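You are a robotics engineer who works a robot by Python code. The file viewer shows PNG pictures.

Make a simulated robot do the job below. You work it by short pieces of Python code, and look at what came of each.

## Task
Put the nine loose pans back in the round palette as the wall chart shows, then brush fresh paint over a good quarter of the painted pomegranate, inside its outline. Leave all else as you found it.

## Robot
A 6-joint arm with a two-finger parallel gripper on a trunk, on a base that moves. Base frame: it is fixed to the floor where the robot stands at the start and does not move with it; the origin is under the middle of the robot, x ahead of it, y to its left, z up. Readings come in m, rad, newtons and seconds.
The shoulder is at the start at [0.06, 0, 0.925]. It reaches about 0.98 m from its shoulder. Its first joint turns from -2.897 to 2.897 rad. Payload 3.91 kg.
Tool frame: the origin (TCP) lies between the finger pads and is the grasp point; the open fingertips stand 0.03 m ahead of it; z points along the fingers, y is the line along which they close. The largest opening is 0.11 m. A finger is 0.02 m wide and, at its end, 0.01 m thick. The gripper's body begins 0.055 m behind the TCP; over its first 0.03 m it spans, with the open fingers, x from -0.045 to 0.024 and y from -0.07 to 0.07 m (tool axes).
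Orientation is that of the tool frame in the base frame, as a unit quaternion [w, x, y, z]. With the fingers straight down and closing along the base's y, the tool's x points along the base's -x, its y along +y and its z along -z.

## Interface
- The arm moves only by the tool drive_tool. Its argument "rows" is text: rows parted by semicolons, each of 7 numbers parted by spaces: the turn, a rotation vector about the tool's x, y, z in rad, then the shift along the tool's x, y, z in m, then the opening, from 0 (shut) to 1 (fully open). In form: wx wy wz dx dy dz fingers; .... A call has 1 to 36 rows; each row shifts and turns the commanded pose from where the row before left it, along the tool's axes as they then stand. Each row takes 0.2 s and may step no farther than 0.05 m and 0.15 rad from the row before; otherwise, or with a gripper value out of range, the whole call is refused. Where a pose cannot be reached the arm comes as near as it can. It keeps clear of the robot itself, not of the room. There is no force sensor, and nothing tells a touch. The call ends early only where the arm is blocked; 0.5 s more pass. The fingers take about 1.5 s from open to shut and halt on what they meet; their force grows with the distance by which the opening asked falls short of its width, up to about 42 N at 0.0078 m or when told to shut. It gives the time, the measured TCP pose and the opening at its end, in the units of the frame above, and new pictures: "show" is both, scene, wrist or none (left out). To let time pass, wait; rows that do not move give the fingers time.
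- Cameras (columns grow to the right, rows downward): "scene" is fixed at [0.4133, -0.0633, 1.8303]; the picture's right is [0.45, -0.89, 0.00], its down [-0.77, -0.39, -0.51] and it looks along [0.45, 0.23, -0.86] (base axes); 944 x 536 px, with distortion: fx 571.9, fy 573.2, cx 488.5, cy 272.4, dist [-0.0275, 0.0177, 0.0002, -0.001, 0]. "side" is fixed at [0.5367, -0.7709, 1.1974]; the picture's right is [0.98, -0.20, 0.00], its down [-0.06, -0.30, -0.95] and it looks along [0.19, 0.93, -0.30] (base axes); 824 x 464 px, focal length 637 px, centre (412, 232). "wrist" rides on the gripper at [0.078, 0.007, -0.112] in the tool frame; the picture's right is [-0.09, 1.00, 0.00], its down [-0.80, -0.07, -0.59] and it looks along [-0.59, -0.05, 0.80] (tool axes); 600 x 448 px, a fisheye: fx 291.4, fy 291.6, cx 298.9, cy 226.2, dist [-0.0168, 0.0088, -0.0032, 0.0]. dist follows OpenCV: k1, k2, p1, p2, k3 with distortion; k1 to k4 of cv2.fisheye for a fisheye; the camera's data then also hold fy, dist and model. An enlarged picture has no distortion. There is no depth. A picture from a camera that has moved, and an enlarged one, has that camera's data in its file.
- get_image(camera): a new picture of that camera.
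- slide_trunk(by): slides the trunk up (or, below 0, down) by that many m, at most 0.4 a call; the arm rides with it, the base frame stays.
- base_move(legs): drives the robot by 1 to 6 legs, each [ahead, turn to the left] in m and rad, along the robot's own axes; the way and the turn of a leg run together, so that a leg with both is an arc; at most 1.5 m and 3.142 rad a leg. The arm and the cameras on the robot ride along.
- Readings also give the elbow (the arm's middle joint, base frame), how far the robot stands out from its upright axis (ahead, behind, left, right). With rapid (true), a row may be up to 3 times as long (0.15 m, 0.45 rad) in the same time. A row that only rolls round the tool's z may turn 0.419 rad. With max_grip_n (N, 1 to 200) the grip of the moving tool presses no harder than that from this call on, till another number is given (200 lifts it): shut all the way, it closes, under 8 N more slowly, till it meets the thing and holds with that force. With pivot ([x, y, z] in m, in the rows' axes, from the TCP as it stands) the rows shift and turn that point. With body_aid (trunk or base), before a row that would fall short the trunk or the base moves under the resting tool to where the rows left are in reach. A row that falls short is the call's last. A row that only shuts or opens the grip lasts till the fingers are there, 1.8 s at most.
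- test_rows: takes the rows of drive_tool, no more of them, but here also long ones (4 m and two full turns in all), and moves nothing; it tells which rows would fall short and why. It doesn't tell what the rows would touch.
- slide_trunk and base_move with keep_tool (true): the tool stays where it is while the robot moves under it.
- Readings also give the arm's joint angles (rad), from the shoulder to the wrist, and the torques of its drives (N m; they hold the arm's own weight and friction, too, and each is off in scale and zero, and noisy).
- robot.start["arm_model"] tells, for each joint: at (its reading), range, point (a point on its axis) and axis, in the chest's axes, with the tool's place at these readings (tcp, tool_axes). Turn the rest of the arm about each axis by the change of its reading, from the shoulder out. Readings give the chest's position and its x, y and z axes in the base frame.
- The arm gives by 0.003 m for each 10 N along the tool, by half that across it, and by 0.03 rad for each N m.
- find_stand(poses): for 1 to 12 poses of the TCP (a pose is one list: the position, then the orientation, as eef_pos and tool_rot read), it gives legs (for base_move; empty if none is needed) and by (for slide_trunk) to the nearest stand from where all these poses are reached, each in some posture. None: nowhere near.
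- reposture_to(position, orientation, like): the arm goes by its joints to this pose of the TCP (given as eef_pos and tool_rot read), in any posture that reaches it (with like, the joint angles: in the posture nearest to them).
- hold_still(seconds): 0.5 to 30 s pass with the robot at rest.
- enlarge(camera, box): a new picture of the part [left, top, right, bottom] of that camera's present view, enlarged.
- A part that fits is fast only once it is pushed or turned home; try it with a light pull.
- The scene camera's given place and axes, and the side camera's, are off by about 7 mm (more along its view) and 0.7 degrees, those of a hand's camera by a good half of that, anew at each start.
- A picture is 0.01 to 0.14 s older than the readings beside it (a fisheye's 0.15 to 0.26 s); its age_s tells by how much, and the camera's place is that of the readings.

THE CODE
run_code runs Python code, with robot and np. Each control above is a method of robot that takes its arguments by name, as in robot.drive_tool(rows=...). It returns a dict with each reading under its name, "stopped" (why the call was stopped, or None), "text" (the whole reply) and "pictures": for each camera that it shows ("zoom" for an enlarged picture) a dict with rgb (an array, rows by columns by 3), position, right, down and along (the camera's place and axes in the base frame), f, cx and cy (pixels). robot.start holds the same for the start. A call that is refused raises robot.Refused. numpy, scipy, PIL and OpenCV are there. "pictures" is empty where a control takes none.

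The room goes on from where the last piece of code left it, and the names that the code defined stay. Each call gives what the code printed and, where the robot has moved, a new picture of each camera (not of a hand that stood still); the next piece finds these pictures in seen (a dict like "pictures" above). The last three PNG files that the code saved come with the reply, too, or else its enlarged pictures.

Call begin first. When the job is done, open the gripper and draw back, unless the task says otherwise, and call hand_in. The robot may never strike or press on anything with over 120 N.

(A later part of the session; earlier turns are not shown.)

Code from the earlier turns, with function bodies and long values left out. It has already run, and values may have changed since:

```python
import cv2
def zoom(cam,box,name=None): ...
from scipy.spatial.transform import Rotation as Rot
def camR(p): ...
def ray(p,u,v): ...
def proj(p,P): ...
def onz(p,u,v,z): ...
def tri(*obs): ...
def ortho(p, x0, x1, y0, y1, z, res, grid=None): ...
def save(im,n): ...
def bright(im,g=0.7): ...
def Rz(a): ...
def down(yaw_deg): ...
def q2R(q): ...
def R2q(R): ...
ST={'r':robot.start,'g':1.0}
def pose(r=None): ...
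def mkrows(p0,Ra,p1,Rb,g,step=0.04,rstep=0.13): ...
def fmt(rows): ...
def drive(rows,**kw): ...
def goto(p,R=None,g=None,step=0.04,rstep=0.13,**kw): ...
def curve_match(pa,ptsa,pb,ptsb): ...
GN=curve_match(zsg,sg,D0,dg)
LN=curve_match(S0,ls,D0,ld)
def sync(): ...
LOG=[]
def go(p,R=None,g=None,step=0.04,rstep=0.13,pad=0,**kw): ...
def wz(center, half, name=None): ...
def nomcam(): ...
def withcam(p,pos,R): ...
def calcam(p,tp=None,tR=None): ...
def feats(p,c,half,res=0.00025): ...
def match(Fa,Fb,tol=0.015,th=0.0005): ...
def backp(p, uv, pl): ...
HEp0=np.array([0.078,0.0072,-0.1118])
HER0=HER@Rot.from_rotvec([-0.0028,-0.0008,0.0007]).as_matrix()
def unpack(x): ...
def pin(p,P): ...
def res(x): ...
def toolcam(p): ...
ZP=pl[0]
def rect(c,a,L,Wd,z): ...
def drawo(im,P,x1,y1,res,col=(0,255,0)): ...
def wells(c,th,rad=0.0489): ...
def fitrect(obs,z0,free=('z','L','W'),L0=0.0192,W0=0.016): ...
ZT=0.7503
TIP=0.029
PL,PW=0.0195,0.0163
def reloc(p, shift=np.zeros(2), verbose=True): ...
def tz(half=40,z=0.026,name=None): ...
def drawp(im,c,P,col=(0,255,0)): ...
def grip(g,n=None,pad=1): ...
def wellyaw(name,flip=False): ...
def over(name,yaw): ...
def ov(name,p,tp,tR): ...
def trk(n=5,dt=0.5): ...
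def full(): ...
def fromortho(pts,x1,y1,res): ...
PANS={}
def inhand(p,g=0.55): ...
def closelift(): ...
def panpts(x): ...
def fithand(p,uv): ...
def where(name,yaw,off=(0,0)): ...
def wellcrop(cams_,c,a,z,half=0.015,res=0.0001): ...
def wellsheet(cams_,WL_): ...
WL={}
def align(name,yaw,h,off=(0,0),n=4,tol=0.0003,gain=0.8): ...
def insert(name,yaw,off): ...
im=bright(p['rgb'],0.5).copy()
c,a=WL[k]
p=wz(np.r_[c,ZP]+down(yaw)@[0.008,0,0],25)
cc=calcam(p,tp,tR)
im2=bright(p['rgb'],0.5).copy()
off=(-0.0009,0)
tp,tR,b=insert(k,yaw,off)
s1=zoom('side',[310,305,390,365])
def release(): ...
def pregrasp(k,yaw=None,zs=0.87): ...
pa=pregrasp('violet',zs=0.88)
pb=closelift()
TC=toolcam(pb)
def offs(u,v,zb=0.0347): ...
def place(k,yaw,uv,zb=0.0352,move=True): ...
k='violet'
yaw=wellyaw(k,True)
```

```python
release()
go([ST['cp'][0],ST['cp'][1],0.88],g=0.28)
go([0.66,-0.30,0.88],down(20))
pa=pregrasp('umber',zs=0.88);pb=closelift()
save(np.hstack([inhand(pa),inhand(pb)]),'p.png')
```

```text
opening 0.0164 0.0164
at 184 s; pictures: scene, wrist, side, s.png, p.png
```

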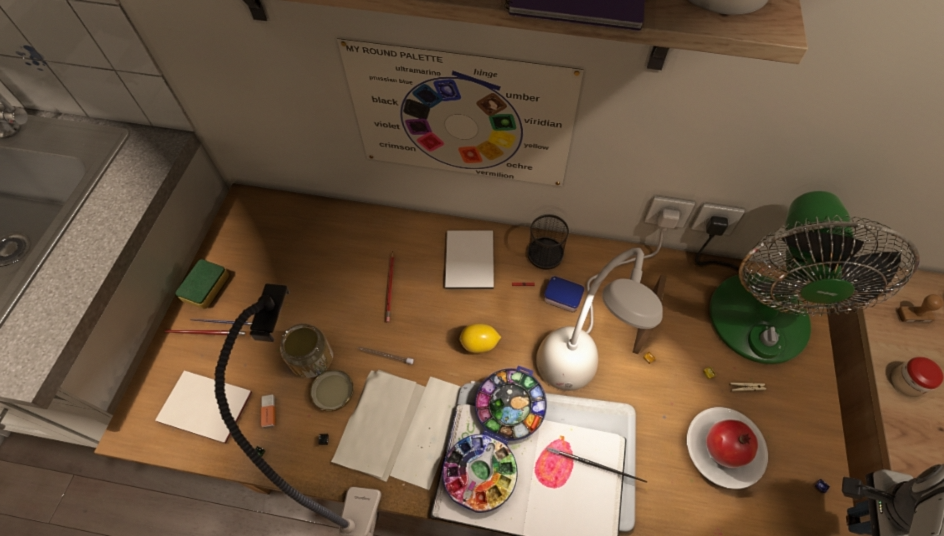

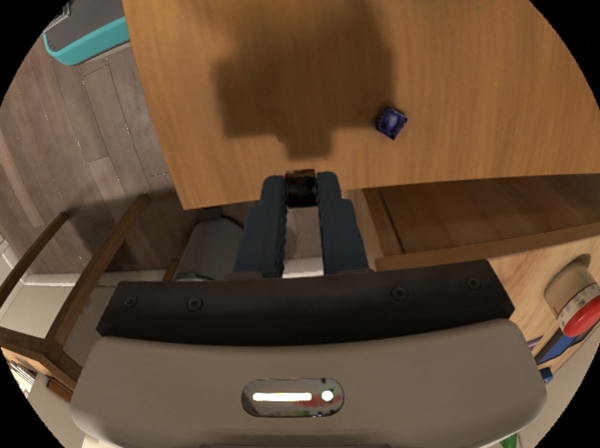

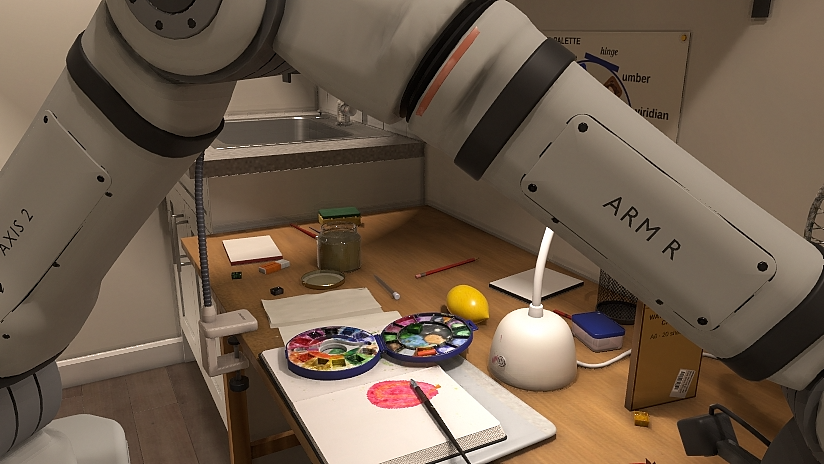

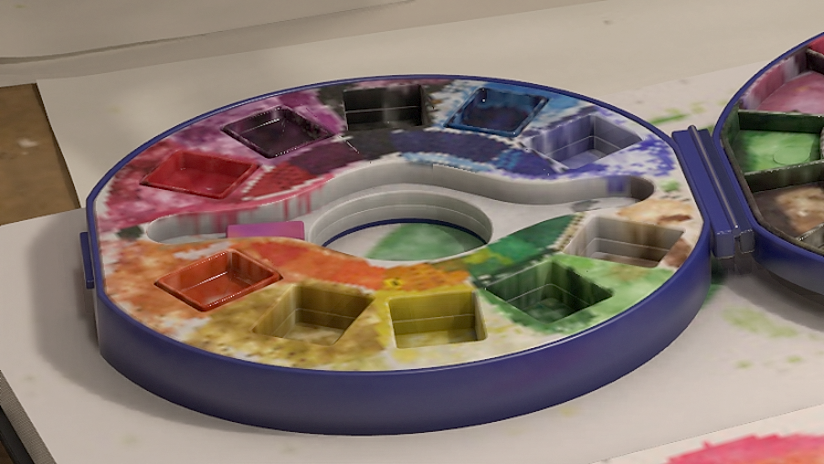

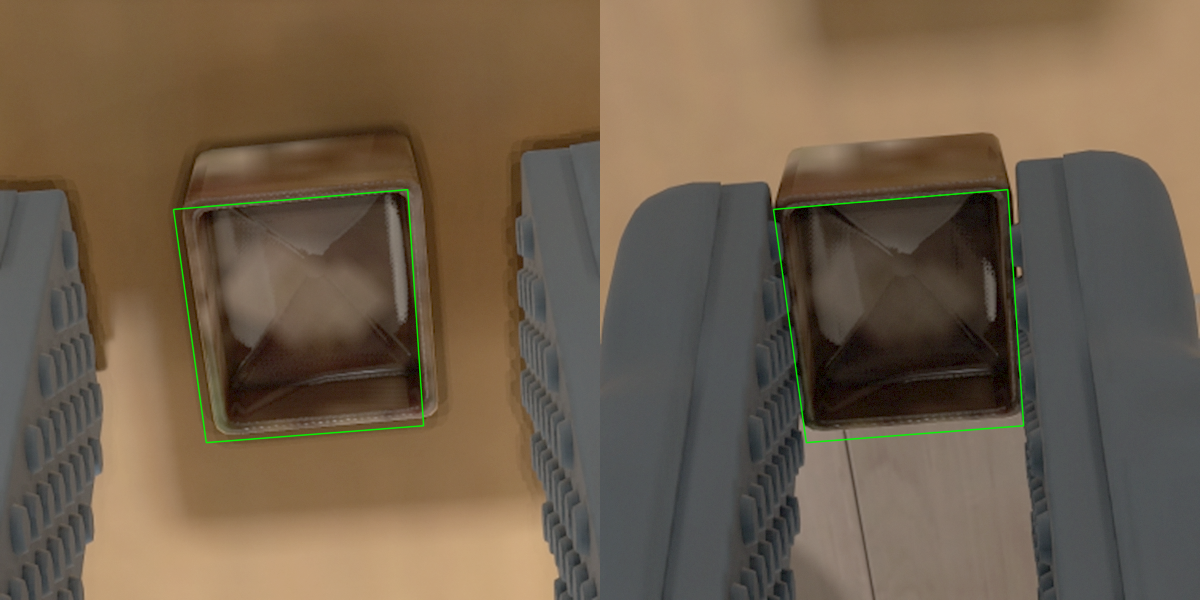

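```python
k='umber';yaw=wellyaw(k,True);print(yaw)
go([ST['cp'][0],ST['cp'][1],0.89]);go([0.66,-0.30,0.88],down(-40))
b=place(k,yaw,(293.5,139.5),zb=0.035)
if b[2]<-0.002:
    release()
    go([ST['cp'][0],ST['cp'][1],0.88],g=0.28)
    go([0.66,-0.30,0.89],down(20))
    pa=pregrasp('ultra',zs=0.89);pb=closelift()
    save(np.hstack([inhand(pa),inhand(pb)]),'p.png')
```

```text
-30.1575305738246
off (np.float64(-0.0002170603272827606), 0.0)
pan bottom vs well (tool axes x,y; z up) mm [-0.24  0.02] 5.44 tcp-cmd [0.1  0.08 0.44]
pan bottom vs well (tool axes x,y; z up) mm [-0.26  0.07] 3.26 tcp-cmd [0.38 0.   0.7 ]
pan bottom vs well (tool axes x,y; z up) mm [0.71 0.53] 0.62 tcp-cmd [-0.12  0.84  1.06]
pan bottom vs well (tool axes x,y; z up) mm [-0.18  0.05] -2.0 tcp-cmd [0.27 0.39 0.44]
pan bottom vs well (tool axes x,y; z up) mm [0.09 0.13] -3.07 tcp-cmd [0.11 0.58 0.87]
opening 0.0159 0.0159
at 211 s; pictures: scene, wrist, side, p2.png, s.png, p.png
```

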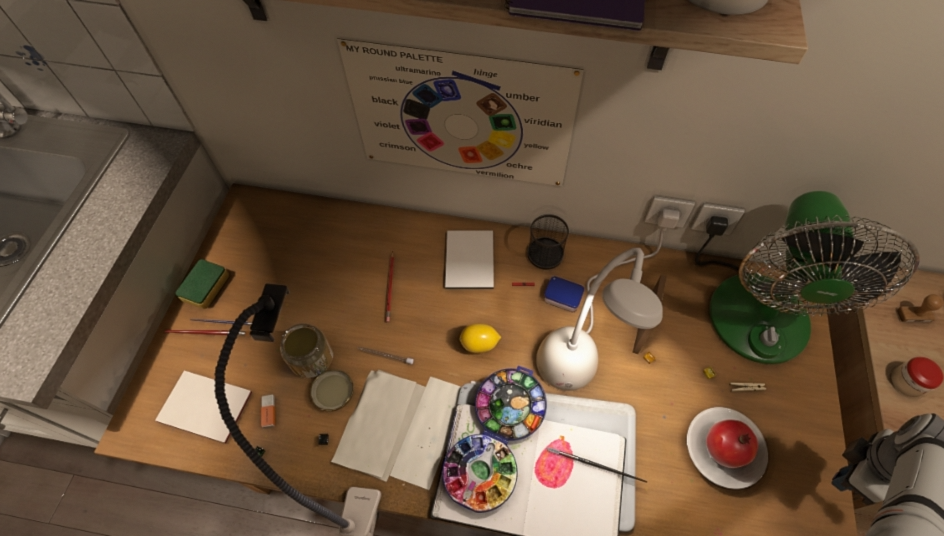

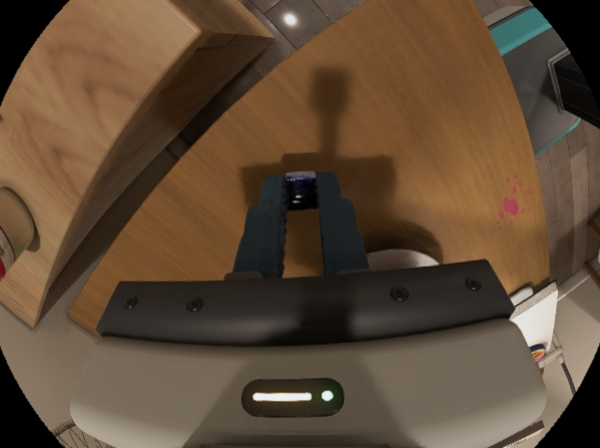

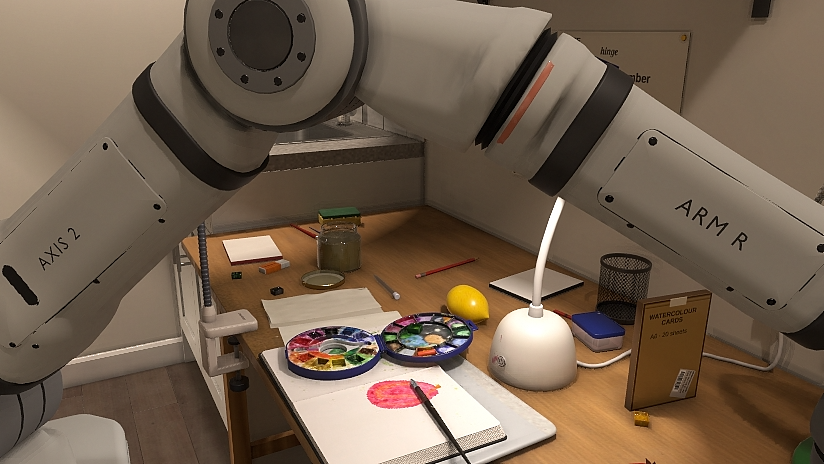

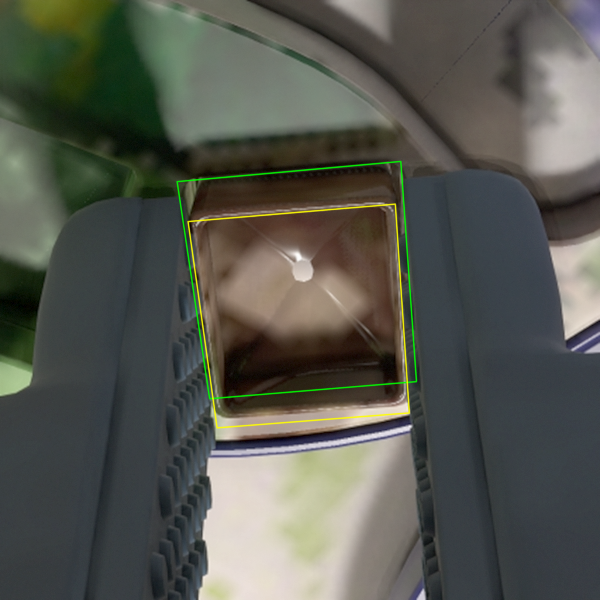

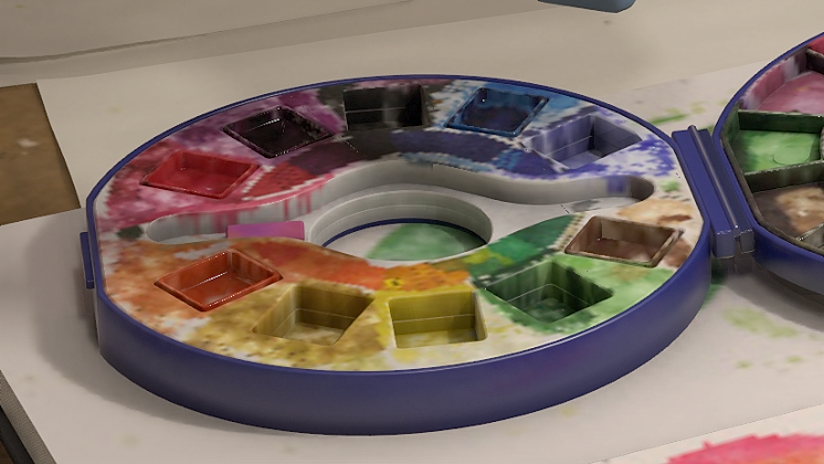

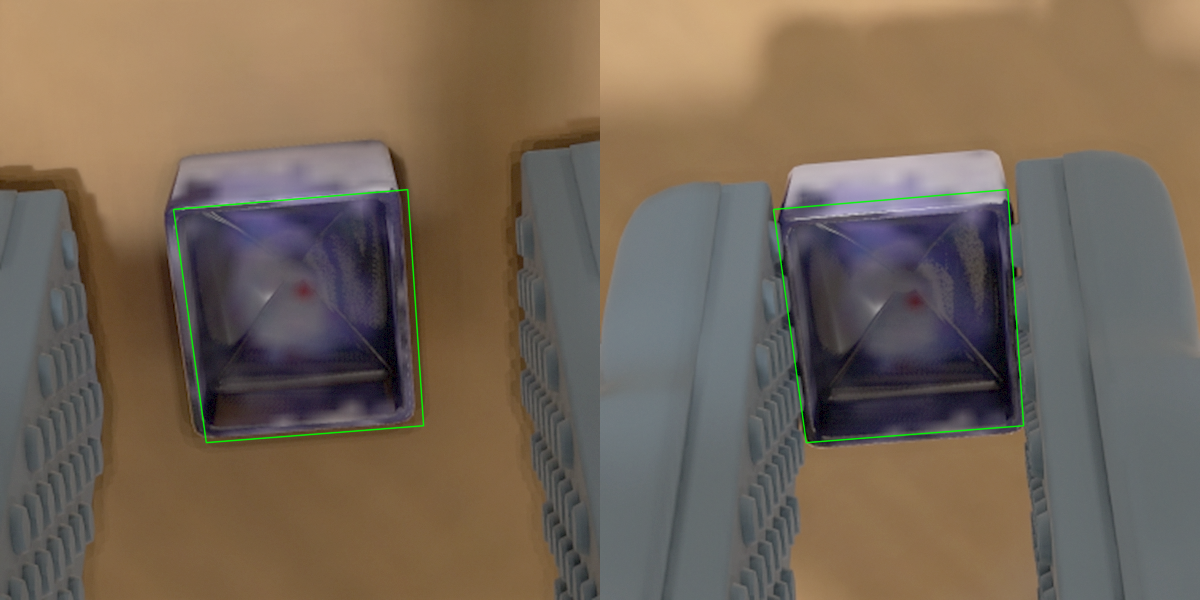

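```python
k='ultra';yaw=wellyaw(k,True);print(yaw)
go([ST['cp'][0],ST['cp'][1],0.89]);go([0.66,-0.30,0.89],down(40))
b=place(k,yaw,(295,158),zb=0.0345)
if b[2]<-0.002:
    release()
    go([ST['cp'][0],ST['cp'][1],0.88],g=0.6)
    go([0.66,-0.25,0.90],down(15))
    go([0.80,-0.26,0.90],down(15),pad=3)
    f1=full()
    z1=wz(np.array([0.96,-0.22,0.76]),100)
    save(bright(z1['rgb']),'p.png')
```

```text
33.73595237359581
off (np.float64(-0.0014631762262186506), 0.0)
pan bottom vs well (tool axes x,y; z up) mm [-1.58  0.58] 5.68 tcp-cmd [-0.16  0.65  0.69]
pan bottom vs well (tool axes x,y; z up) mm [ 0.06 -0.62] 2.88 tcp-cmd [0.14 0.08 0.57]
pan bottom vs well (tool axes x,y; z up) mm [-0.11 -0.57] 3.01 tcp-cmd [ 0.49 -0.21  0.61]
pan bottom vs well (tool axes x,y; z up) mm [-0.37  0.43] 2.79 tcp-cmd [0.47 0.44 0.39]
pan bottom vs well (tool axes x,y; z up) mm [0.61 0.57] 3.52 tcp-cmd [-0.37  0.45  0.96]
pan bottom vs well (tool axes x,y; z up) mm [ 0.46 -0.23] 0.49 tcp-cmd [-0.21 -0.04  0.92]
pan bottom vs well (tool axes x,y; z up) mm [0.14 0.1 ] -1.43 tcp-cmd [-0.23  0.19  1.  ]
pan bottom vs well (tool axes x,y; z up) mm [-0.1   0.07] -2.94 tcp-cmd [-0.13  0.27  0.99]
at 234 s; pictures: scene, wrist, side, p2.png, s.png, p.png
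```

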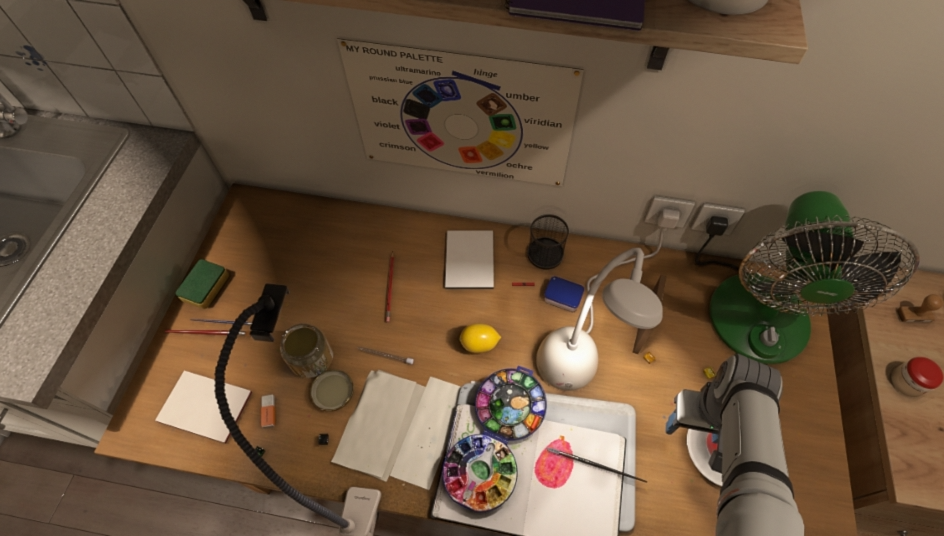

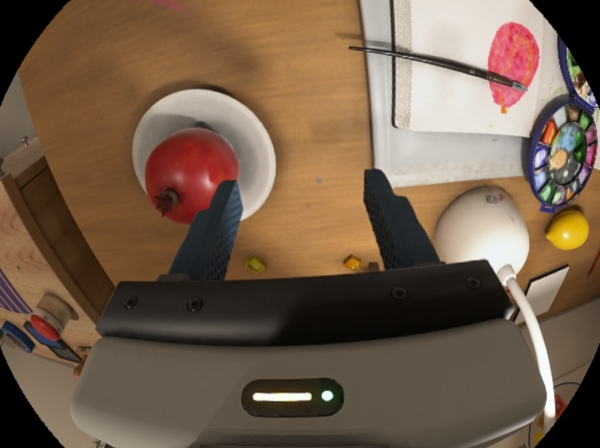

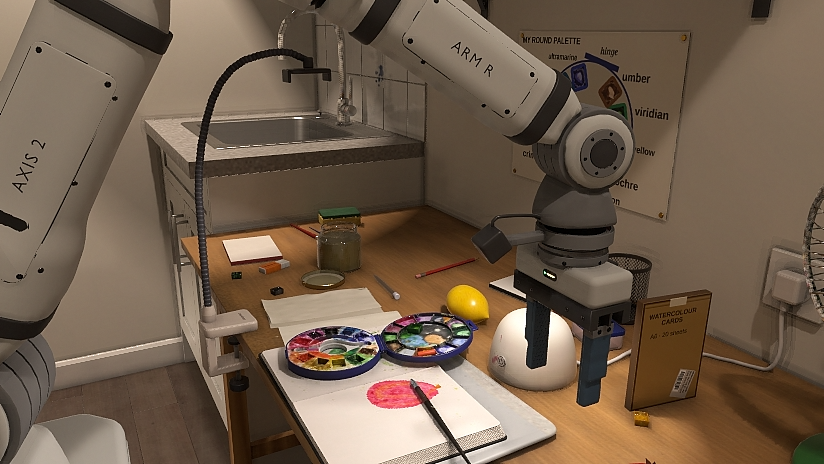

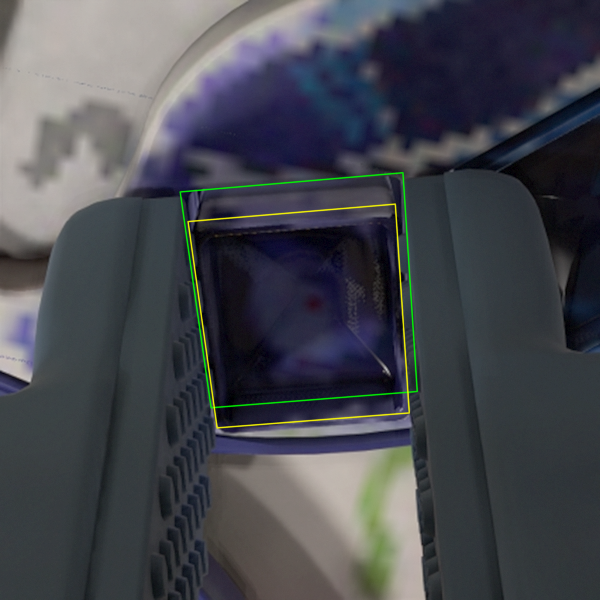

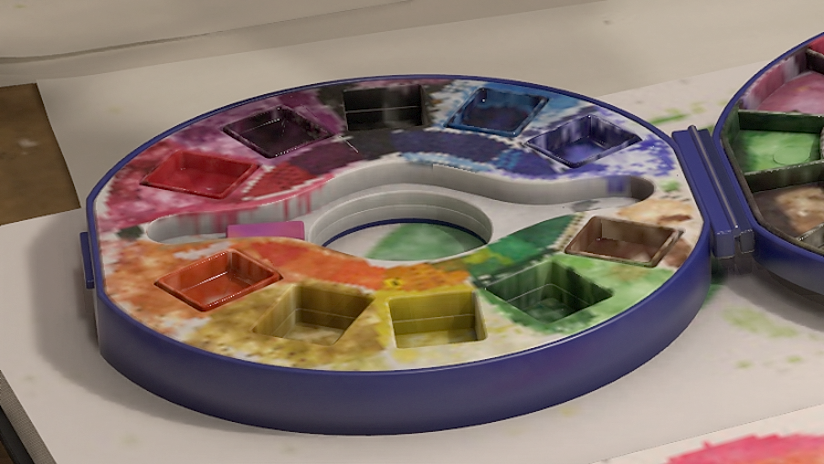

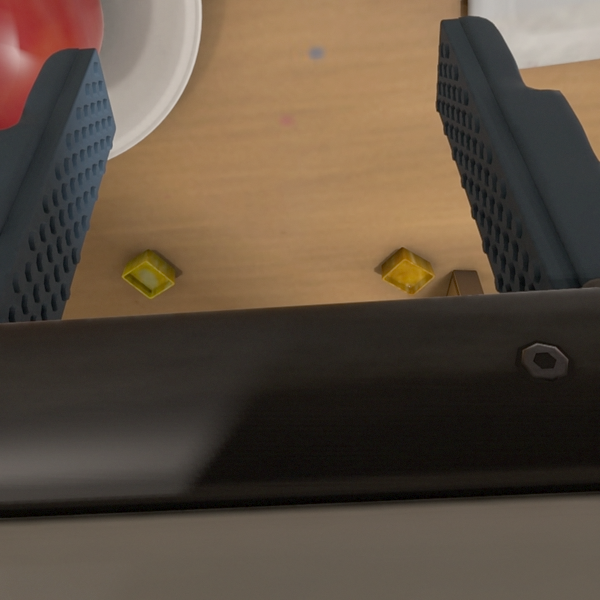

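```python
def tilted(yaw,az,tilt):
    # fingers lean by tilt (deg) from straight down toward azimuth az
    ax=np.array([np.sin(np.radians(az)),-np.cos(np.radians(az)),0])
    return Rot.from_rotvec(ax*np.radians(tilt)).as_matrix()@down(yaw)
go([0.72,-0.28,0.97],down(5),g=1)
go([0.76,-0.28,0.99],tilted(5,5,55),pad=3)
fa=full()
go([0.74,-0.48,0.99],tilted(-10,-10,55),pad=3)
fb=full()
go([0.76,-0.30,1.12],tilted(5,5,45),pad=3)
fc=full()
save(bright(np.vstack([cv2.resize(f['rgb'][:300],None,fx=2,fy=2,interpolation=cv2.INTER_CUBIC) for f in (fa,fb,fc)])),'f.png')
zfan=zoom('scene',[590,170,944,400])
save(bright(zfan['rgb']),'z.png')
```

```text
at 240 s; pictures: scene, wrist, side, f.png, z.png
```

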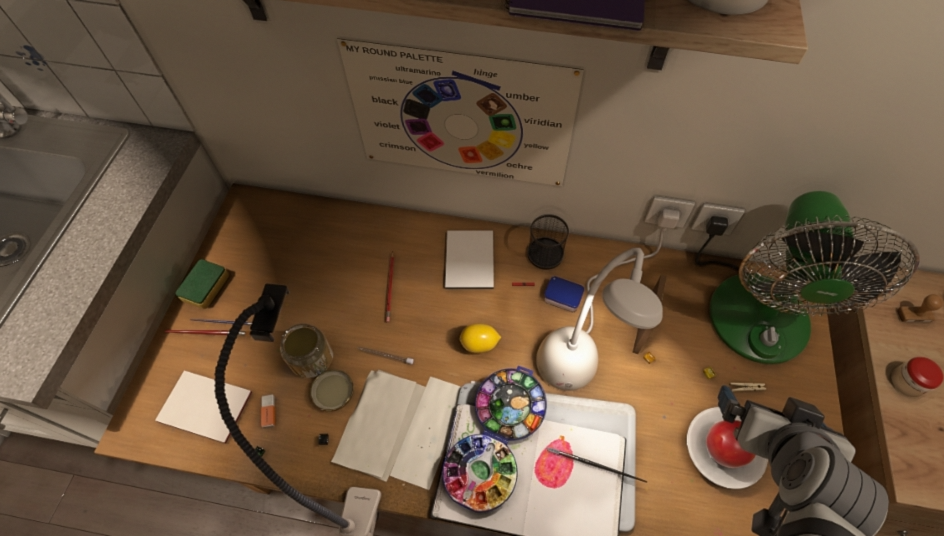

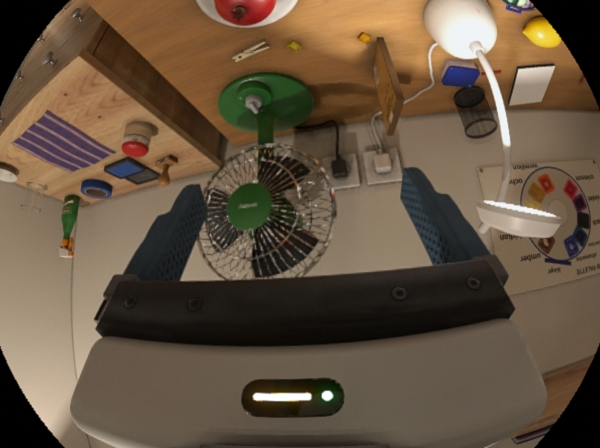

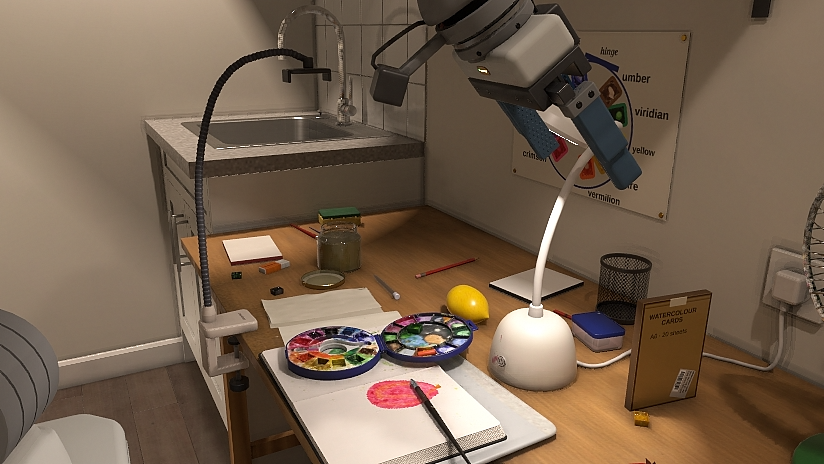

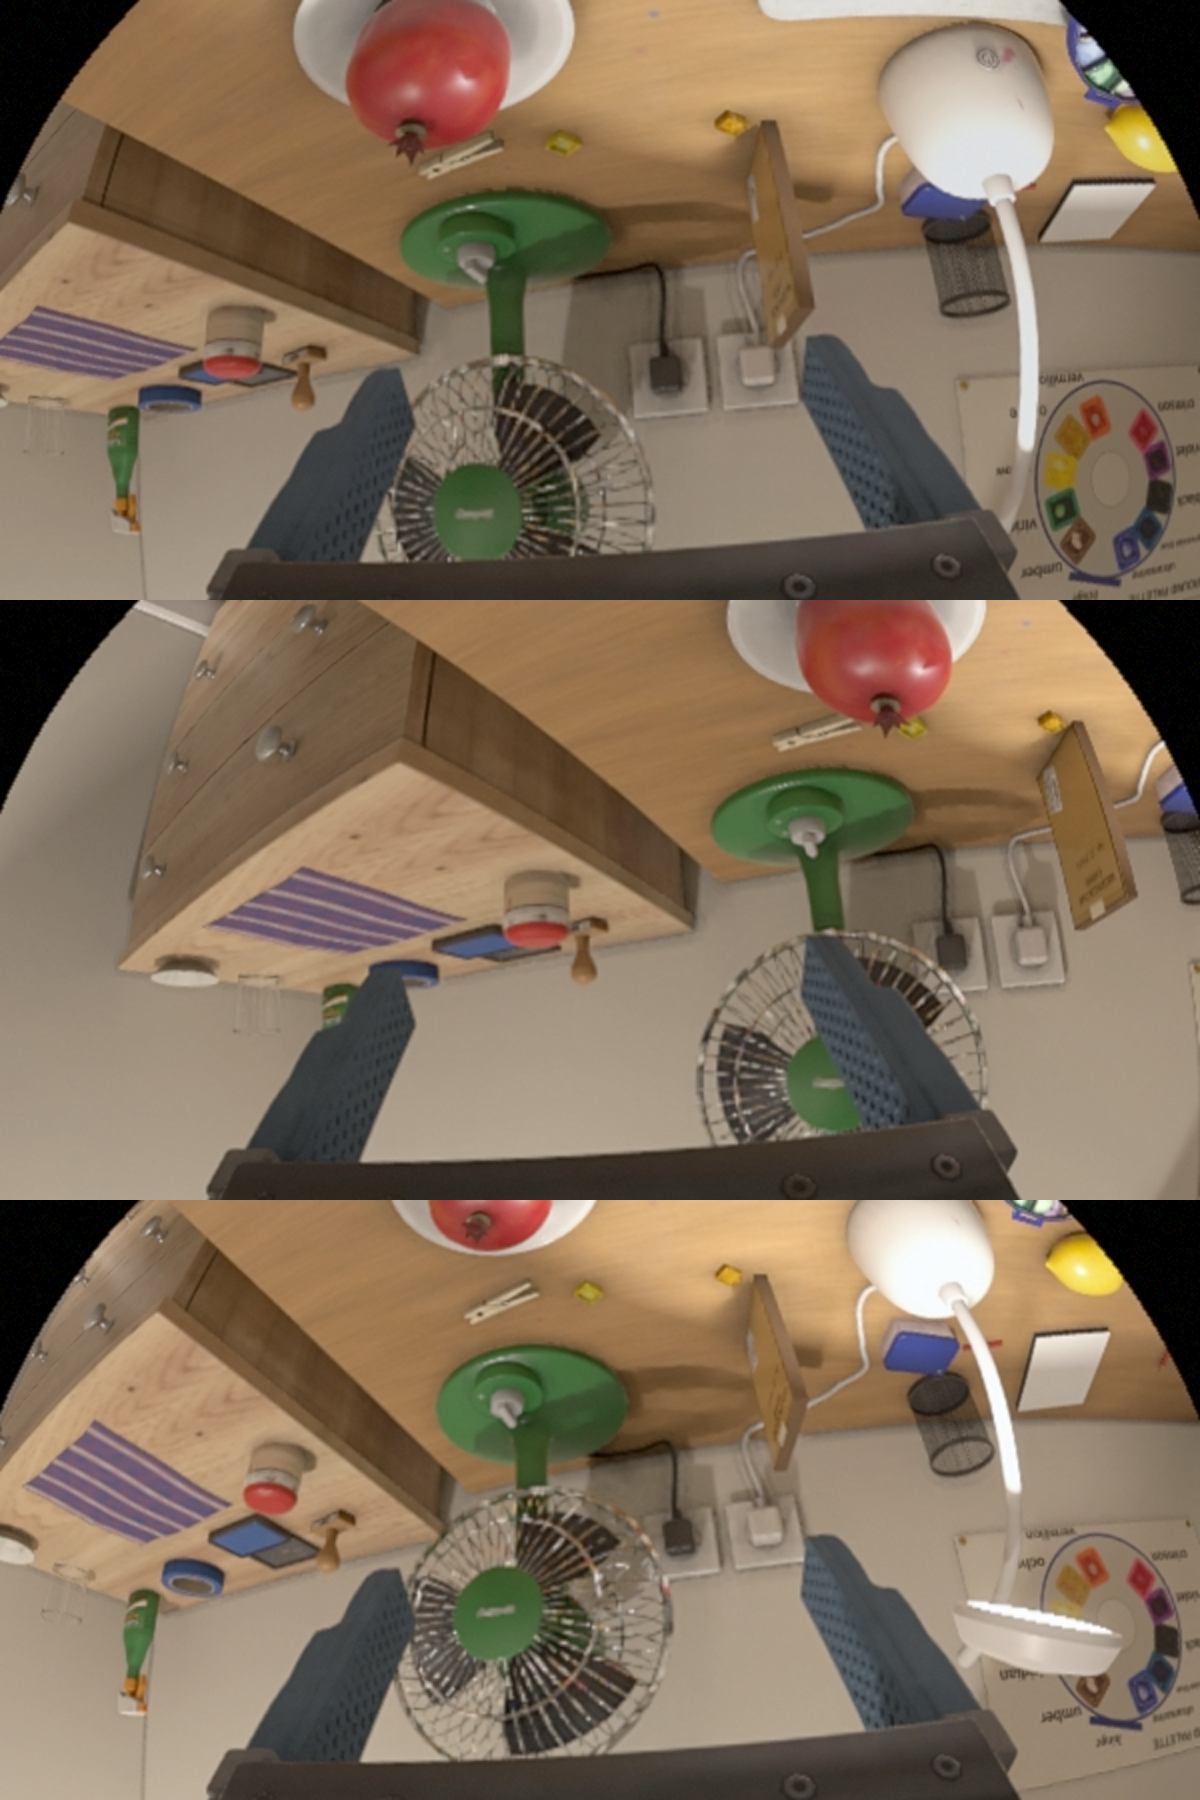

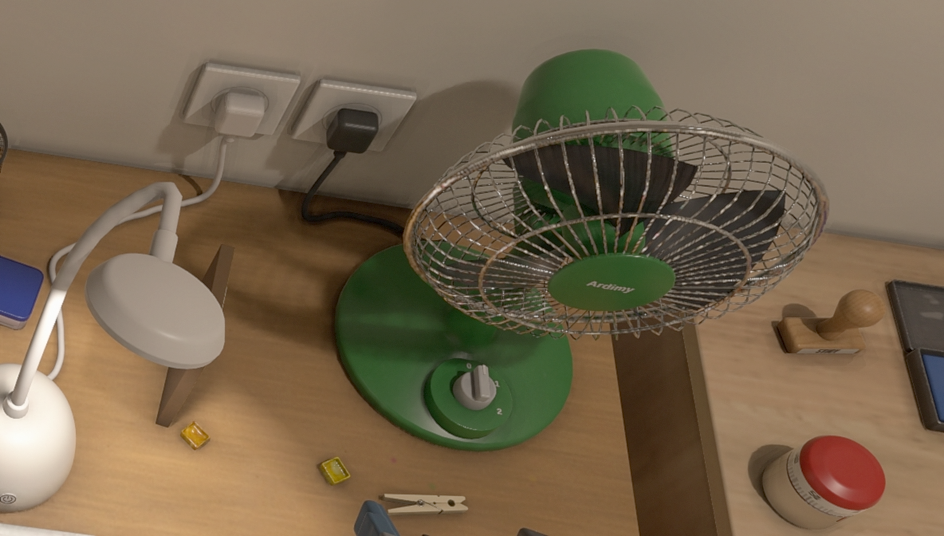

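```python
A_,B_,C_=[calcam(f) for f in (fa,fb,fc)]
def T3(n,a=None,b=None,c=None,extra=()):
    o=[]
    if a: o.append((A_,a[0]/2,a[1]/2))
    if b: o.append((B_,b[0]/2,(b[1]-600)/2))
    if c: o.append((C_,c[0]/2,(c[1]-1200)/2))
    r=tri(*o,*extra);print(n,r);return r[0]
T3('fan hub',(475,513),(832,1083),(497,1610),[(zfan,611,287)])
T3('fan rim bottom',(510,357),(835,932),(535,1490))
T3('fan rim left',(654,505),(987,1075),(672,1615))
T3('box near bottom R',(763,122),(1072,722),(757,1276))
T3('box near bottom L',(776,121),(1081,721),(767,1276))
T3('box near top R',(797,312),(1122,895),(793,1408))
T3('box near top L',(814,310),(1137,896),(806,1409))
T3('box far top R',(776,345),(1078,927),(775,1467))
T3('box far bottom R',(745,183),(1038,778),(747,1335))
T3('lamp right edge',None,None,(953,1612),[(zfan,225,330)])
T3('lamp left edge',None,None,(1122,1645),[(zfan,88,290)])
T3('ochre',(731,124),(1051,722),(729,1275));T3('yellow',(563,143),(913,727),(589,1293))
T3('pom crown',(410,148),(886,722),(476,1228))
print(proj(zfan,[[0.85,-0.08,1.09]]))
```

```text
fan hub (array([ 1.0451, -0.3666,  1.0362]), array([0.0007, 0.0114, 0.0072, 0.0132]))
fan rim bottom (array([ 1.1421, -0.344 ,  0.9083]), array([0.0032, 0.0038, 0.0045]))
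fan rim left (array([ 1.0866, -0.2303,  1.0453]), array([0.001 , 0.0024, 0.0014]))
box near bottom R (array([ 0.9917, -0.1363,  0.7657]), array([0.0021, 0.0014, 0.0012]))
box near bottom L (array([ 0.9917, -0.126 ,  0.7639]), array([0.0021, 0.0018, 0.0005]))
box near top R (array([ 0.9836, -0.1379,  0.9136]), array([0.0026, 0.0034, 0.0011]))
box near top L (array([ 0.9788, -0.1276,  0.9149]), array([0.0011, 0.0042, 0.0034]))
box far top R (array([ 1.0683, -0.1272,  0.9237]), array([0.0031, 0.0017, 0.0019]))
box far bottom R (array([ 1.0646, -0.135 ,  0.7838]), array([0.0027, 0.0056, 0.0064]))
lamp right edge (array([ 0.855 , -0.1268,  1.0966]), array([0.0053, 0.0053]))
lamp left edge (array([ 0.8239, -0.0387,  1.1245]), array([0.0013, 0.0013]))
ochre (array([ 0.9875, -0.1633,  0.7712]), array([0.0021, 0.0017, 0.0007]))
yellow (array([ 1.0115, -0.2825,  0.7719]), array([0.0017, 0.0018, 0.0003]))
pom crown (array([ 0.8669, -0.3555,  0.846 ]), array([0.0013, 0.001 , 0.0014]))
[[156.4746 307.8962]]
at 240 s; pictures: none, as the robot has not moved
```

```python
for l in LOG[-8:]: print(l[0],l[2].round(1))
for f in (f1,fa,fb,fc): print(f['position'],calcam(f)['position'],Rot.from_matrix(camR(f)@camR(calcam(f)).T).as_rotvec())
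print(ST['r']['text'])
for c in (A_,B_,C_): print(proj(c,[[0.955,-0.163,0.746],[0.98,-0.284,0.746]])*2)
```

```text
[0.6432 0.0672 0.8667] [-0.6  0.3  0.2 -2.5  1.3  1.6]
[0.6432 0.0672 0.88  ] [-1.3  2.5 -0.9 -3.1  3.2  1.6]
[ 0.66 -0.25  0.9 ] [-0.9 -0.2  1.1  6.   0.8  3. ]
[ 0.8  -0.26  0.9 ] [-0.9  0.3 -1.1  1.7  2.2  3. ]
[ 0.72 -0.28  0.97] [ 0.   1.1  0.6 -2.  -0.1  0.8]
[ 0.76 -0.28  0.99] [-6.   2.  -2.1 -5.8 98.6  2.3]
[ 0.74 -0.48  0.99] [-4.   1.4  1.6 -4.7 98.6  0.3]
[ 0.76 -0.3   1.12] [ 7.5  3.  -1.8 -8.  99.1  0.1]
[ 0.722  -0.2734  1.0118] [ 0.7237 -0.2736  1.0082] [0.005  0.0051 0.0121]
[ 0.6201 -0.2848  1.0028] [ 0.627  -0.285   0.9889] [-0.0098  0.0977  0.0097]
[ 0.6047 -0.4484  1.0055] [ 0.6103 -0.4504  0.9889] [-0.0066  0.1017  0.0111]
[ 0.6359 -0.3021  1.1552] [ 0.6288 -0.3049  1.1419] [-0.0096  0.1009  0.0084]
time: 240.4
eef_pos: [0.7675, -0.297, 1.1182]
tool_rot: [0.336, -0.041, 0.941, 0.015]
opening: 0.11
joint angles: [0.37, -0.127, 0.0, 1.934, 0.204, 0.668, -0.314]
joint torques: [0.39, -9.1, 0.23, -8.28, 0.24, -0.83, -0.11]
elbow: [0.2735, -0.2688, 1.3275]
joints allow a turn about the tool's z of: [3.316, -2.618]
trunk travel left (down, up): [-0.35, 0.26]
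robot x, y, heading: [0.2246, -0.2851, 0.258]
stands out: [0.556, 0.26, 0.263, 0.263]
chest position: [0.2265, -0.2848, 0.9247]
chest axes: [[0.9662, 0.2579, -0.0001], [-0.2579, 0.9662, 0.0], [0.0001, 0.0001, 1.0]]
[[736.4967  69.0542]
 [558.0133  89.8429]]
[[1058.8948   77.4969]
 [ 912.7704   80.8332]]
[[730.5933  31.2192]
 [585.3507  48.9825]]
at 240 s; pictures: none, as the robot has not moved
```

```python
def meascam(p):
    tR=camR(p)@HER0.T;tp=p['position']-tR@HEp0
    return calcam(p,tp,tR)
_go=go
def go(p,R=None,g=None,**kw):
    e=_go(p,R,g,**kw)
    if np.linalg.norm(e[:3])>6 or np.linalg.norm(e[3:])>25:
        print('OFF',e,ST['r']['text']);sync();raise RuntimeError('fell short')
    return e
def trim(n=6,d=0.004):
    E=[]
    p0=ST['cp'].copy()
    for i in range(n):
        E.append(_go(p0+[0,0,d*((i+1)%2)],pad=1))
    m=np.mean(E,0)/1000
    ST['cp']=ST['cp']+m[:3];ST['cR']=Rot.from_rotvec(m[3:]).as_matrix()@ST['cR'];print('trim',(m*1000).round(1))
sync()
A_,B_,C_=[meascam(f) for f in (fa,fb,fc)]
T3('fan hub',(475,513),(832,1083),(497,1610),[(zfan,611,287)])
T3('fan rim bottom',(510,357),(835,932),(535,1490))
T3('fan rim left',(654,505),(987,1075),(672,1615))
T3('box near bottom R',(763,122),(1072,722),(757,1276))
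T3('box near bottom L',(776,121),(1081,721),(767,1276))
T3('box near top R',(797,312),(1122,895),(793,1408))
T3('box near top L',(814,310),(1137,896),(806,1409))
T3('box far top R',(776,345),(1078,927),(775,1467))
T3('box far bottom R',(745,183),(1038,778),(747,1335))
T3('lamp right edge',None,None,(953,1612),[(zfan,225,330)])
T3('lamp left edge',None,None,(1122,1645),[(zfan,88,290)])
T3('ochre',(731,124),(1051,722),(729,1275));T3('yellow',(563,143),(913,727),(589,1293))
T3('pom crown',(410,148),(886,722),(476,1228))
go([0.76,-0.28,1.0],down(15));trim()
go([0.88,-0.27,0.90],down(30),pad=3)
z1=wz(np.array([0.965,-0.22,0.75]),100)
im=ortho(calcam(z1),0.91,1.03,-0.32,-0.11,ZT,0.00018);save(bright(im,0.8),'o.png')
```

```text
fan hub (array([ 1.0615, -0.3686,  1.0074]), array([0.0025, 0.0046, 0.0012, 0.0047]))
fan rim bottom (array([ 1.1218, -0.3435,  0.8729]), array([0.0039, 0.0039, 0.0046]))
fan rim left (array([ 1.0817, -0.23  ,  1.0122]), array([0.0016, 0.0025, 0.0011]))
box near bottom R (array([ 0.9592, -0.1398,  0.7466]), array([0.0026, 0.0017, 0.0018]))
box near bottom L (array([ 0.9589, -0.1296,  0.7448]), array([0.0026, 0.002 , 0.0011]))
box near top R (array([ 0.9666, -0.1398,  0.8921]), array([0.0029, 0.0033, 0.0005]))
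box near top L (array([ 0.9619, -0.1296,  0.8937]), array([0.0014, 0.0039, 0.0027]))
box far top R (array([ 1.0505, -0.1293,  0.8938]), array([0.0033, 0.002 , 0.0015]))
box far bottom R (array([ 1.0323, -0.1384,  0.7573]), array([0.0032, 0.0057, 0.0068]))
lamp right edge (array([ 0.8608, -0.1263,  1.0844]), array([0.0034, 0.0034]))
lamp left edge (array([ 0.83  , -0.0384,  1.1142]), array([0.0013, 0.0013]))
ochre (array([ 0.9556, -0.1663,  0.7526]), array([0.0026, 0.0019, 0.0013]))
yellow (array([ 0.9794, -0.2839,  0.7516]), array([0.0023, 0.0021, 0.0005]))
pom crown (array([ 0.8453, -0.3556,  0.8383]), array([0.0018, 0.0014, 0.002 ]))
trim [ 0.1 -0.1  0.  -0.6 -3.1 -3.2]
at 247 s; pictures: scene, wrist, side, o.png
```

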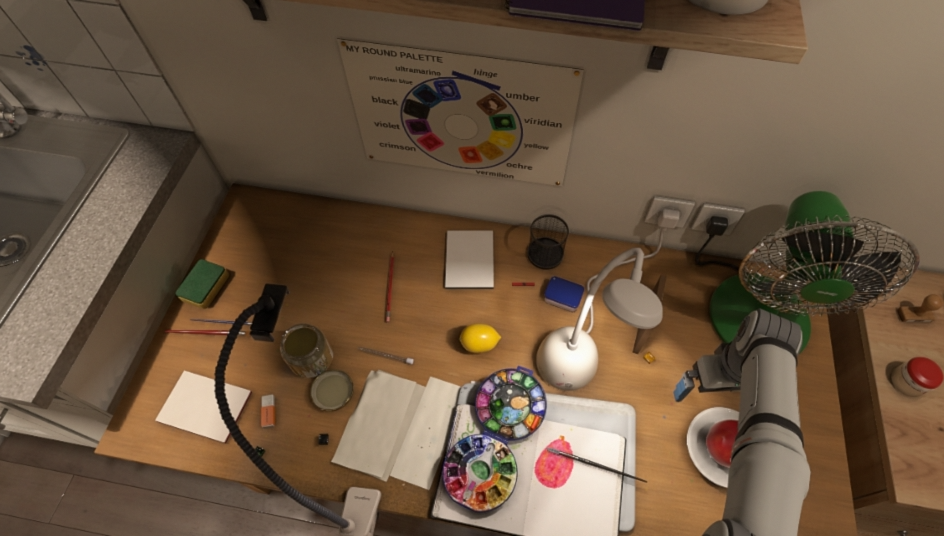

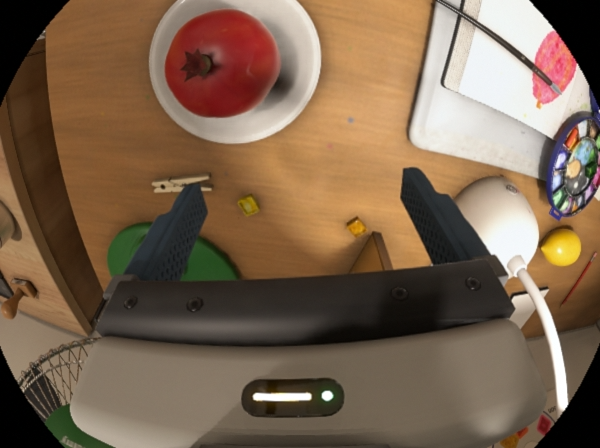

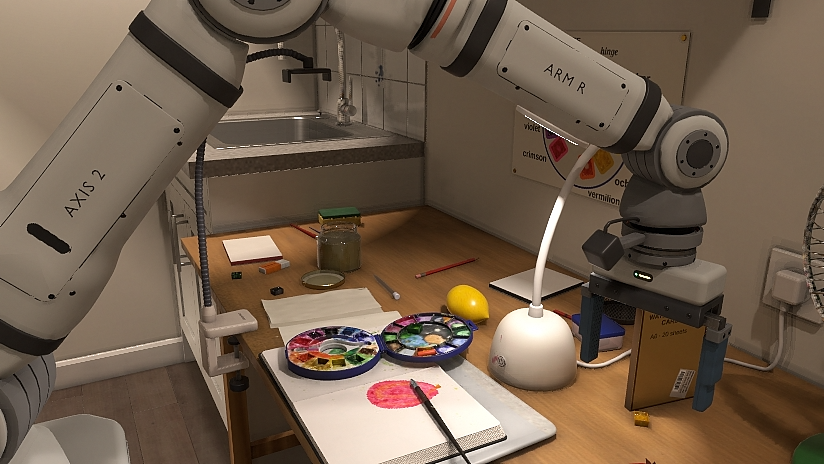

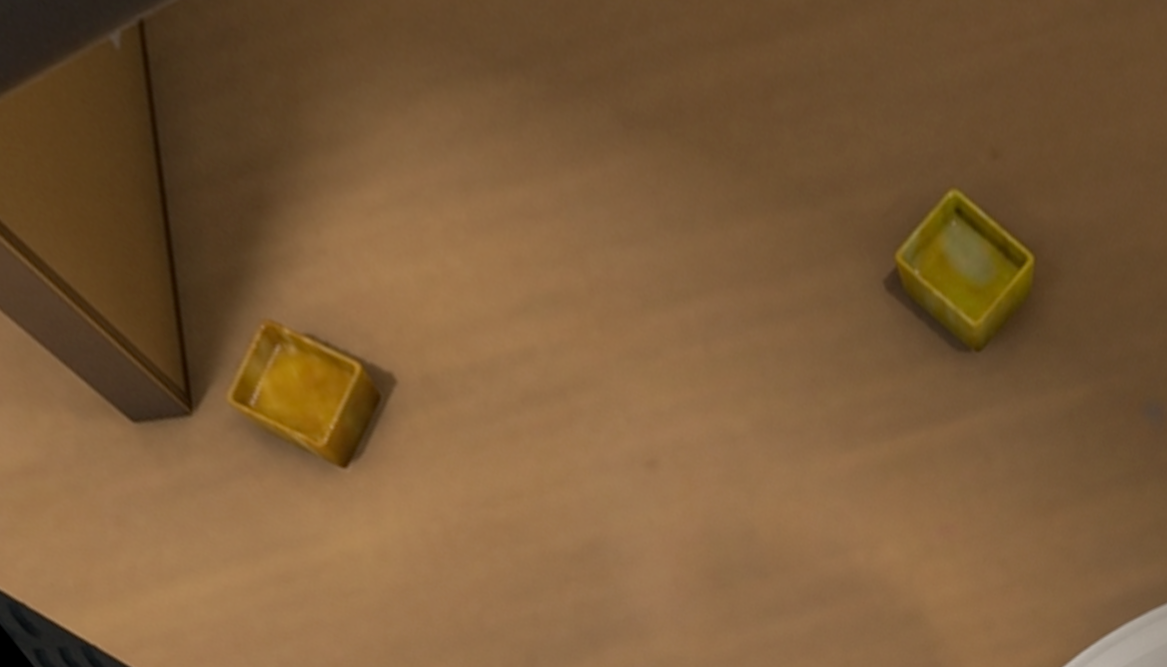

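```python
for k,pts in {'yellow':[(954,188),(1036,259),(976,326),(893,257)],'ochre':[(267,319),(365,365),(325,450),(227,401)]}.items():
    o=fromortho(pts,1.03,-0.11,0.00018);PANS[k]=o[0];print(k,o)
def boxpts(x,y,z,s=0.01):
    g=[np.linspace(a,b,max(2,int((b-a)/s)+1)) for a,b in (x,y,z)]
    return np.array(np.meshgrid(*g)).reshape(3,-1).T
def handpts(o=0.03):
    L=[]
    for sg_ in (1,-1):
        for P in (boxpts((-.01,.01),(o/2,o/2+.01),(0.012,.03)),boxpts((-.012,.012),(o/2,o/2+.018),(-.055,.012))):
            L.append(('finger',P*[1,sg_,1],0))
    L.append(('body',boxpts((-.045,.026),(-.07,.07),(-.125,-.055)),0))
    L.append(('rack',boxpts((-.015,.015),(-.088,.088),(-.075,-.055)),0))
    L.append(('flange',np.array([[0,0,z] for z in np.linspace(-.13,-.2,6)]),0.047))
    L.append(('wrist',np.array([[0,0,-.205]]),0.062))
    L.append(('cam',np.array([[.089,.007,-.122],[.08,.007,-.135]]),0.026))
    return L
def shoulder():
    r=ST['r'];return np.array(r['chest position'])+0.06*np.array(r['chest axes'][0])
def armpts(wc,sh):
    d=wc-sh;D=np.linalg.norm(d);L1,L2=0.4017,0.372
    if D>L1+L2: return None
    a=(L1**2-L2**2+D**2)/(2*D);h=np.sqrt(L1**2-a**2);u=d/D;n=np.array([0,0,1.])-u*u[2];n/=np.linalg.norm(n)
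    el=sh+u*a+n*h;t=np.linspace(0,1,14)[:,None]
    return [('forearm',wc+(el-wc)*t[:9],0.052),('elbow',wc+(el-wc)*t[9:],0.07),('upper',sh+(el-sh)*t,0.065)]
def sd_box(c,half,yaw):
    R=Rz(np.radians(yaw));c=np.array(c);half=np.array(half)
    def f(P):
        q=np.abs((P-c)@R)-half;return np.linalg.norm(q.clip(0),axis=1)+np.minimum(q.max(1),0)
    return f
def sd_cyl(c,ax,r,h):
    c=np.array(c);ax=np.array(ax,float);ax/=np.linalg.norm(ax)
    def f(P):
        t=(P-c)@ax;q=np.c_[np.linalg.norm(P-c-t[:,None]*ax,axis=1)-r,np.abs(t)-h];return np.linalg.norm(q.clip(0),axis=1)+np.minimum(q.max(1),0)
    return f
def sd_line(Q,r):
    Q=np.array(Q,float);t=np.linspace(0,len(Q)-1,12*len(Q));Q=np.c_[[np.interp(t,range(len(Q)),Q[:,i]) for i in range(3)]].T
    return lambda P:np.linalg.norm(P[:,None]-Q[None],axis=2).min(1)-r
OB={'fan':sd_cyl([1.12,-0.355,1.007],[0.97,0.24,0],0.137,0.06),'fanbase':sd_cyl([1.14,-0.34,0.755],[0,0,1],0.105,0.02),'fanknob':sd_cyl([1.09,-0.355,0.78],[0,0,1],0.03,0.02),
 'box':sd_box([1.008,-0.131,0.817],[0.05,0.007,0.077],3),'pom':sd_line([[0.84,-0.346,0.79],[0.845,-0.352,0.797]],0.043),'plate':sd_cyl([0.845,-0.347,0.75],[0,0,1],0.076,0.012),
 'lamphead':sd_cyl([0.848,-0.08,1.10],[0.35,0.1,0.93],0.053,0.018),'lampneck':sd_line(np.vstack([LN,[[0.89,-0.075,1.085]]])+[0.003,-0.002,0.004],0.008),'lampbase':sd_cyl([0.868,-0.012,0.79],[0,0,1],0.06,0.05),
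 'goose':sd_line(np.vstack([[[0.425,0.185,0.76]],GN])+[0.003,0,0.004],0.01),'holder':sd_box([0.588,0.364,1.135],[0.055,0.02,0.018],35),'clamp':sd_box([0.44,0.205,0.75],[0.045,0.03,0.03],17),
 'jar':sd_cyl([0.643,0.451,0.785],[0,0,1],0.043,0.045),'dresser':sd_box([1.13,-0.95,0.41],[0.22,0.40,0.412],16.5),'lemon':sd_line([[0.825,0.18,0.768],[0.832,0.15,0.768]],0.03)}
def clear(p,R,o=0.03,sh=None,top=4,extra=()):
    sh=shoulder() if sh is None else sh
    L=[(n,P@R.T+p,r) for n,P,r in handpts(o)+list(extra)]
    A=armpts(p-0.205*R[:,2],sh)
    if A is None: return [(-1,'reach','')]
    L+=A;out={}
    for k,f in OB.items():
        out[k]=min((round(float(f(P).min()-r),3),n,k) for n,P,r in L)
    return sorted(out.values())[:top]
def gpose(k,yaw,tilt,depth=0.0045,h=0):
    R=tilted(yaw,yaw,tilt);return np.r_[PANS[k][:2],ZT-depth+h]-R[:,2]*TIP,R
for yaw,t in [(49,0),(49,12),(49,18),(-41,0),(-41,15),(-41,20)]:
    print('yellow',yaw,t,clear(*gpose('yellow',yaw,t)),clear(*gpose('yellow',yaw,t,h=0.04))[0])
for yaw,t in [(64,20),(64,25),(72,25),(78,25),(78,30),(85,25),(244,35),(244,45)]:
    print('ochre',yaw,t,clear(*gpose('ochre',yaw,t),o=0.026),clear(*gpose('ochre',yaw,t,h=0.04))[0])
```

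```text
yellow (array([ 0.9837, -0.2837, 49.0131]), np.float64(0.019475176507544142), np.float64(0.01638321397040274))
ochre (array([ 0.9609, -0.1633, 64.2722]), np.float64(0.019602859485289375), np.float64(0.016665560296611686))
yellow 49 0 [(-0.012, 'body', 'fan'), (0.026, 'finger', 'fanbase'), (0.031, 'rack', 'fanknob'), (0.054, 'finger', 'plate')] (-0.022, 'body', 'fan')
yellow 49 12 [(0.002, 'body', 'fan'), (0.028, 'cam', 'pom'), (0.028, 'finger', 'fanbase'), (0.034, 'rack', 'fanknob')] (-0.003, 'body', 'fan')
yellow 49 18 [(0.011, 'body', 'fan'), (0.015, 'cam', 'pom'), (0.028, 'finger', 'fanbase'), (0.035, 'rack', 'fanknob')] (0.002, 'body', 'fan')
yellow -41 0 [(-0.007, 'wrist', 'fan'), (0.035, 'rack', 'pom'), (0.041, 'finger', 'fanbase'), (0.041, 'finger', 'plate')] (-0.017, 'body', 'fan')
yellow -41 15 [(0.022, 'rack', 'pom'), (0.029, 'body', 'fan'), (0.039, 'finger', 'plate'), (0.044, 'finger', 'fanbase')] (0.011, 'body', 'fan')
yellow -41 20 [(0.018, 'rack', 'pom'), (0.038, 'finger', 'plate'), (0.04, 'body', 'box'), (0.041, 'body', 'fan')] (0.024, 'body', 'fan')
ochre 64 20 [(0.006, 'body', 'box'), (0.036, 'cam', 'pom'), (0.042, 'wrist', 'fan'), (0.054, 'body', 'lampbase')] (0.006, 'body', 'box')
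ochre 64 25 [(0.01, 'finger', 'box'), (0.022, 'cam', 'pom'), (0.051, 'wrist', 'fan'), (0.057, 'cam', 'plate')] (0.01, 'finger', 'box')
ochre 72 25 [(0.012, 'finger', 'box'), (0.028, 'cam', 'pom'), (0.039, 'wrist', 'fan'), (0.057, 'cam', 'plate')] (0.013, 'finger', 'box')
ochre 78 25 [(0.014, 'finger', 'box'), (0.03, 'wrist', 'fan'), (0.036, 'cam', 'pom'), (0.058, 'cam', 'plate')] (0.014, 'finger', 'box')
ochre 78 30 [(0.014, 'finger', 'box'), (0.025, 'cam', 'pom'), (0.037, 'wrist', 'fan'), (0.045, 'cam', 'plate')] (0.015, 'finger', 'box')
ochre 85 25 [(0.015, 'finger', 'box'), (0.018, 'wrist', 'fan'), (0.048, 'cam', 'pom'), (0.062, 'cam', 'plate')] (0.015, 'finger', 'box')
ochre 244 35 [(-0.007, 'body', 'box'), (0.006, 'rack', 'lampbase'), (0.007, 'forearm', 'lampneck'), (0.062, 'forearm', 'lamphead')] (-0.007, 'body', 'box')
ochre 244 45 [(-1, 'reach', '')] (-1, 'reach', '')
at 247 s; pictures: none, as the robot has not moved
```

```python
def pathclear(way,o=0.03,extra=()):
    p0,Ra=ST['cp'],ST['cR'];out=[]
    for p1,Rb in way:
        p1=np.array(p1,float)
        rv=Rot.from_matrix(Ra.T@Rb).as_rotvec();n=max(2,int(np.linalg.norm(p1-p0)/0.02)+1,int(np.linalg.norm(rv)/0.1)+1)
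        out.append(min(clear(p0+(p1-p0)*t,Ra@Rot.from_rotvec(rv*t).as_matrix(),o,top=1,extra=extra)[0] for t in np.linspace(0,1,n)))
        p0,Ra=p1,Rb
    return out
def follow(way,minc=0.008,o=0.03,extra=(),**kw):
    c=pathclear(way,o,extra);print('clear',c)
    assert min(c)[0]>=minc
    for p,R in way: go(p,R,**kw)
go([0.85,-0.26,0.90],g=0.3,pad=6)
p,R=gpose('yellow',-41,18)
way=[([0.92,-0.255,0.87],R),(p+[-0.02,0.01,0.04],R),(p+[0,0,0.018],R)]
follow(way,step=0.025)
go(ST['cp'],pad=2)
pz=tz();im=bright(pz['rgb']).copy();drawp(im,calcam(pz),rect(PANS['yellow'],np.radians(PANS['yellow'][2]),PL,PW,ZT));save(im,'p.png')
```

```text
clear [(0.022, 'wrist', 'lamphead'), (0.022, 'wrist', 'lamphead'), (0.027, 'body', 'fan')]
at 256 s; pictures: scene, wrist, side, p.png
```

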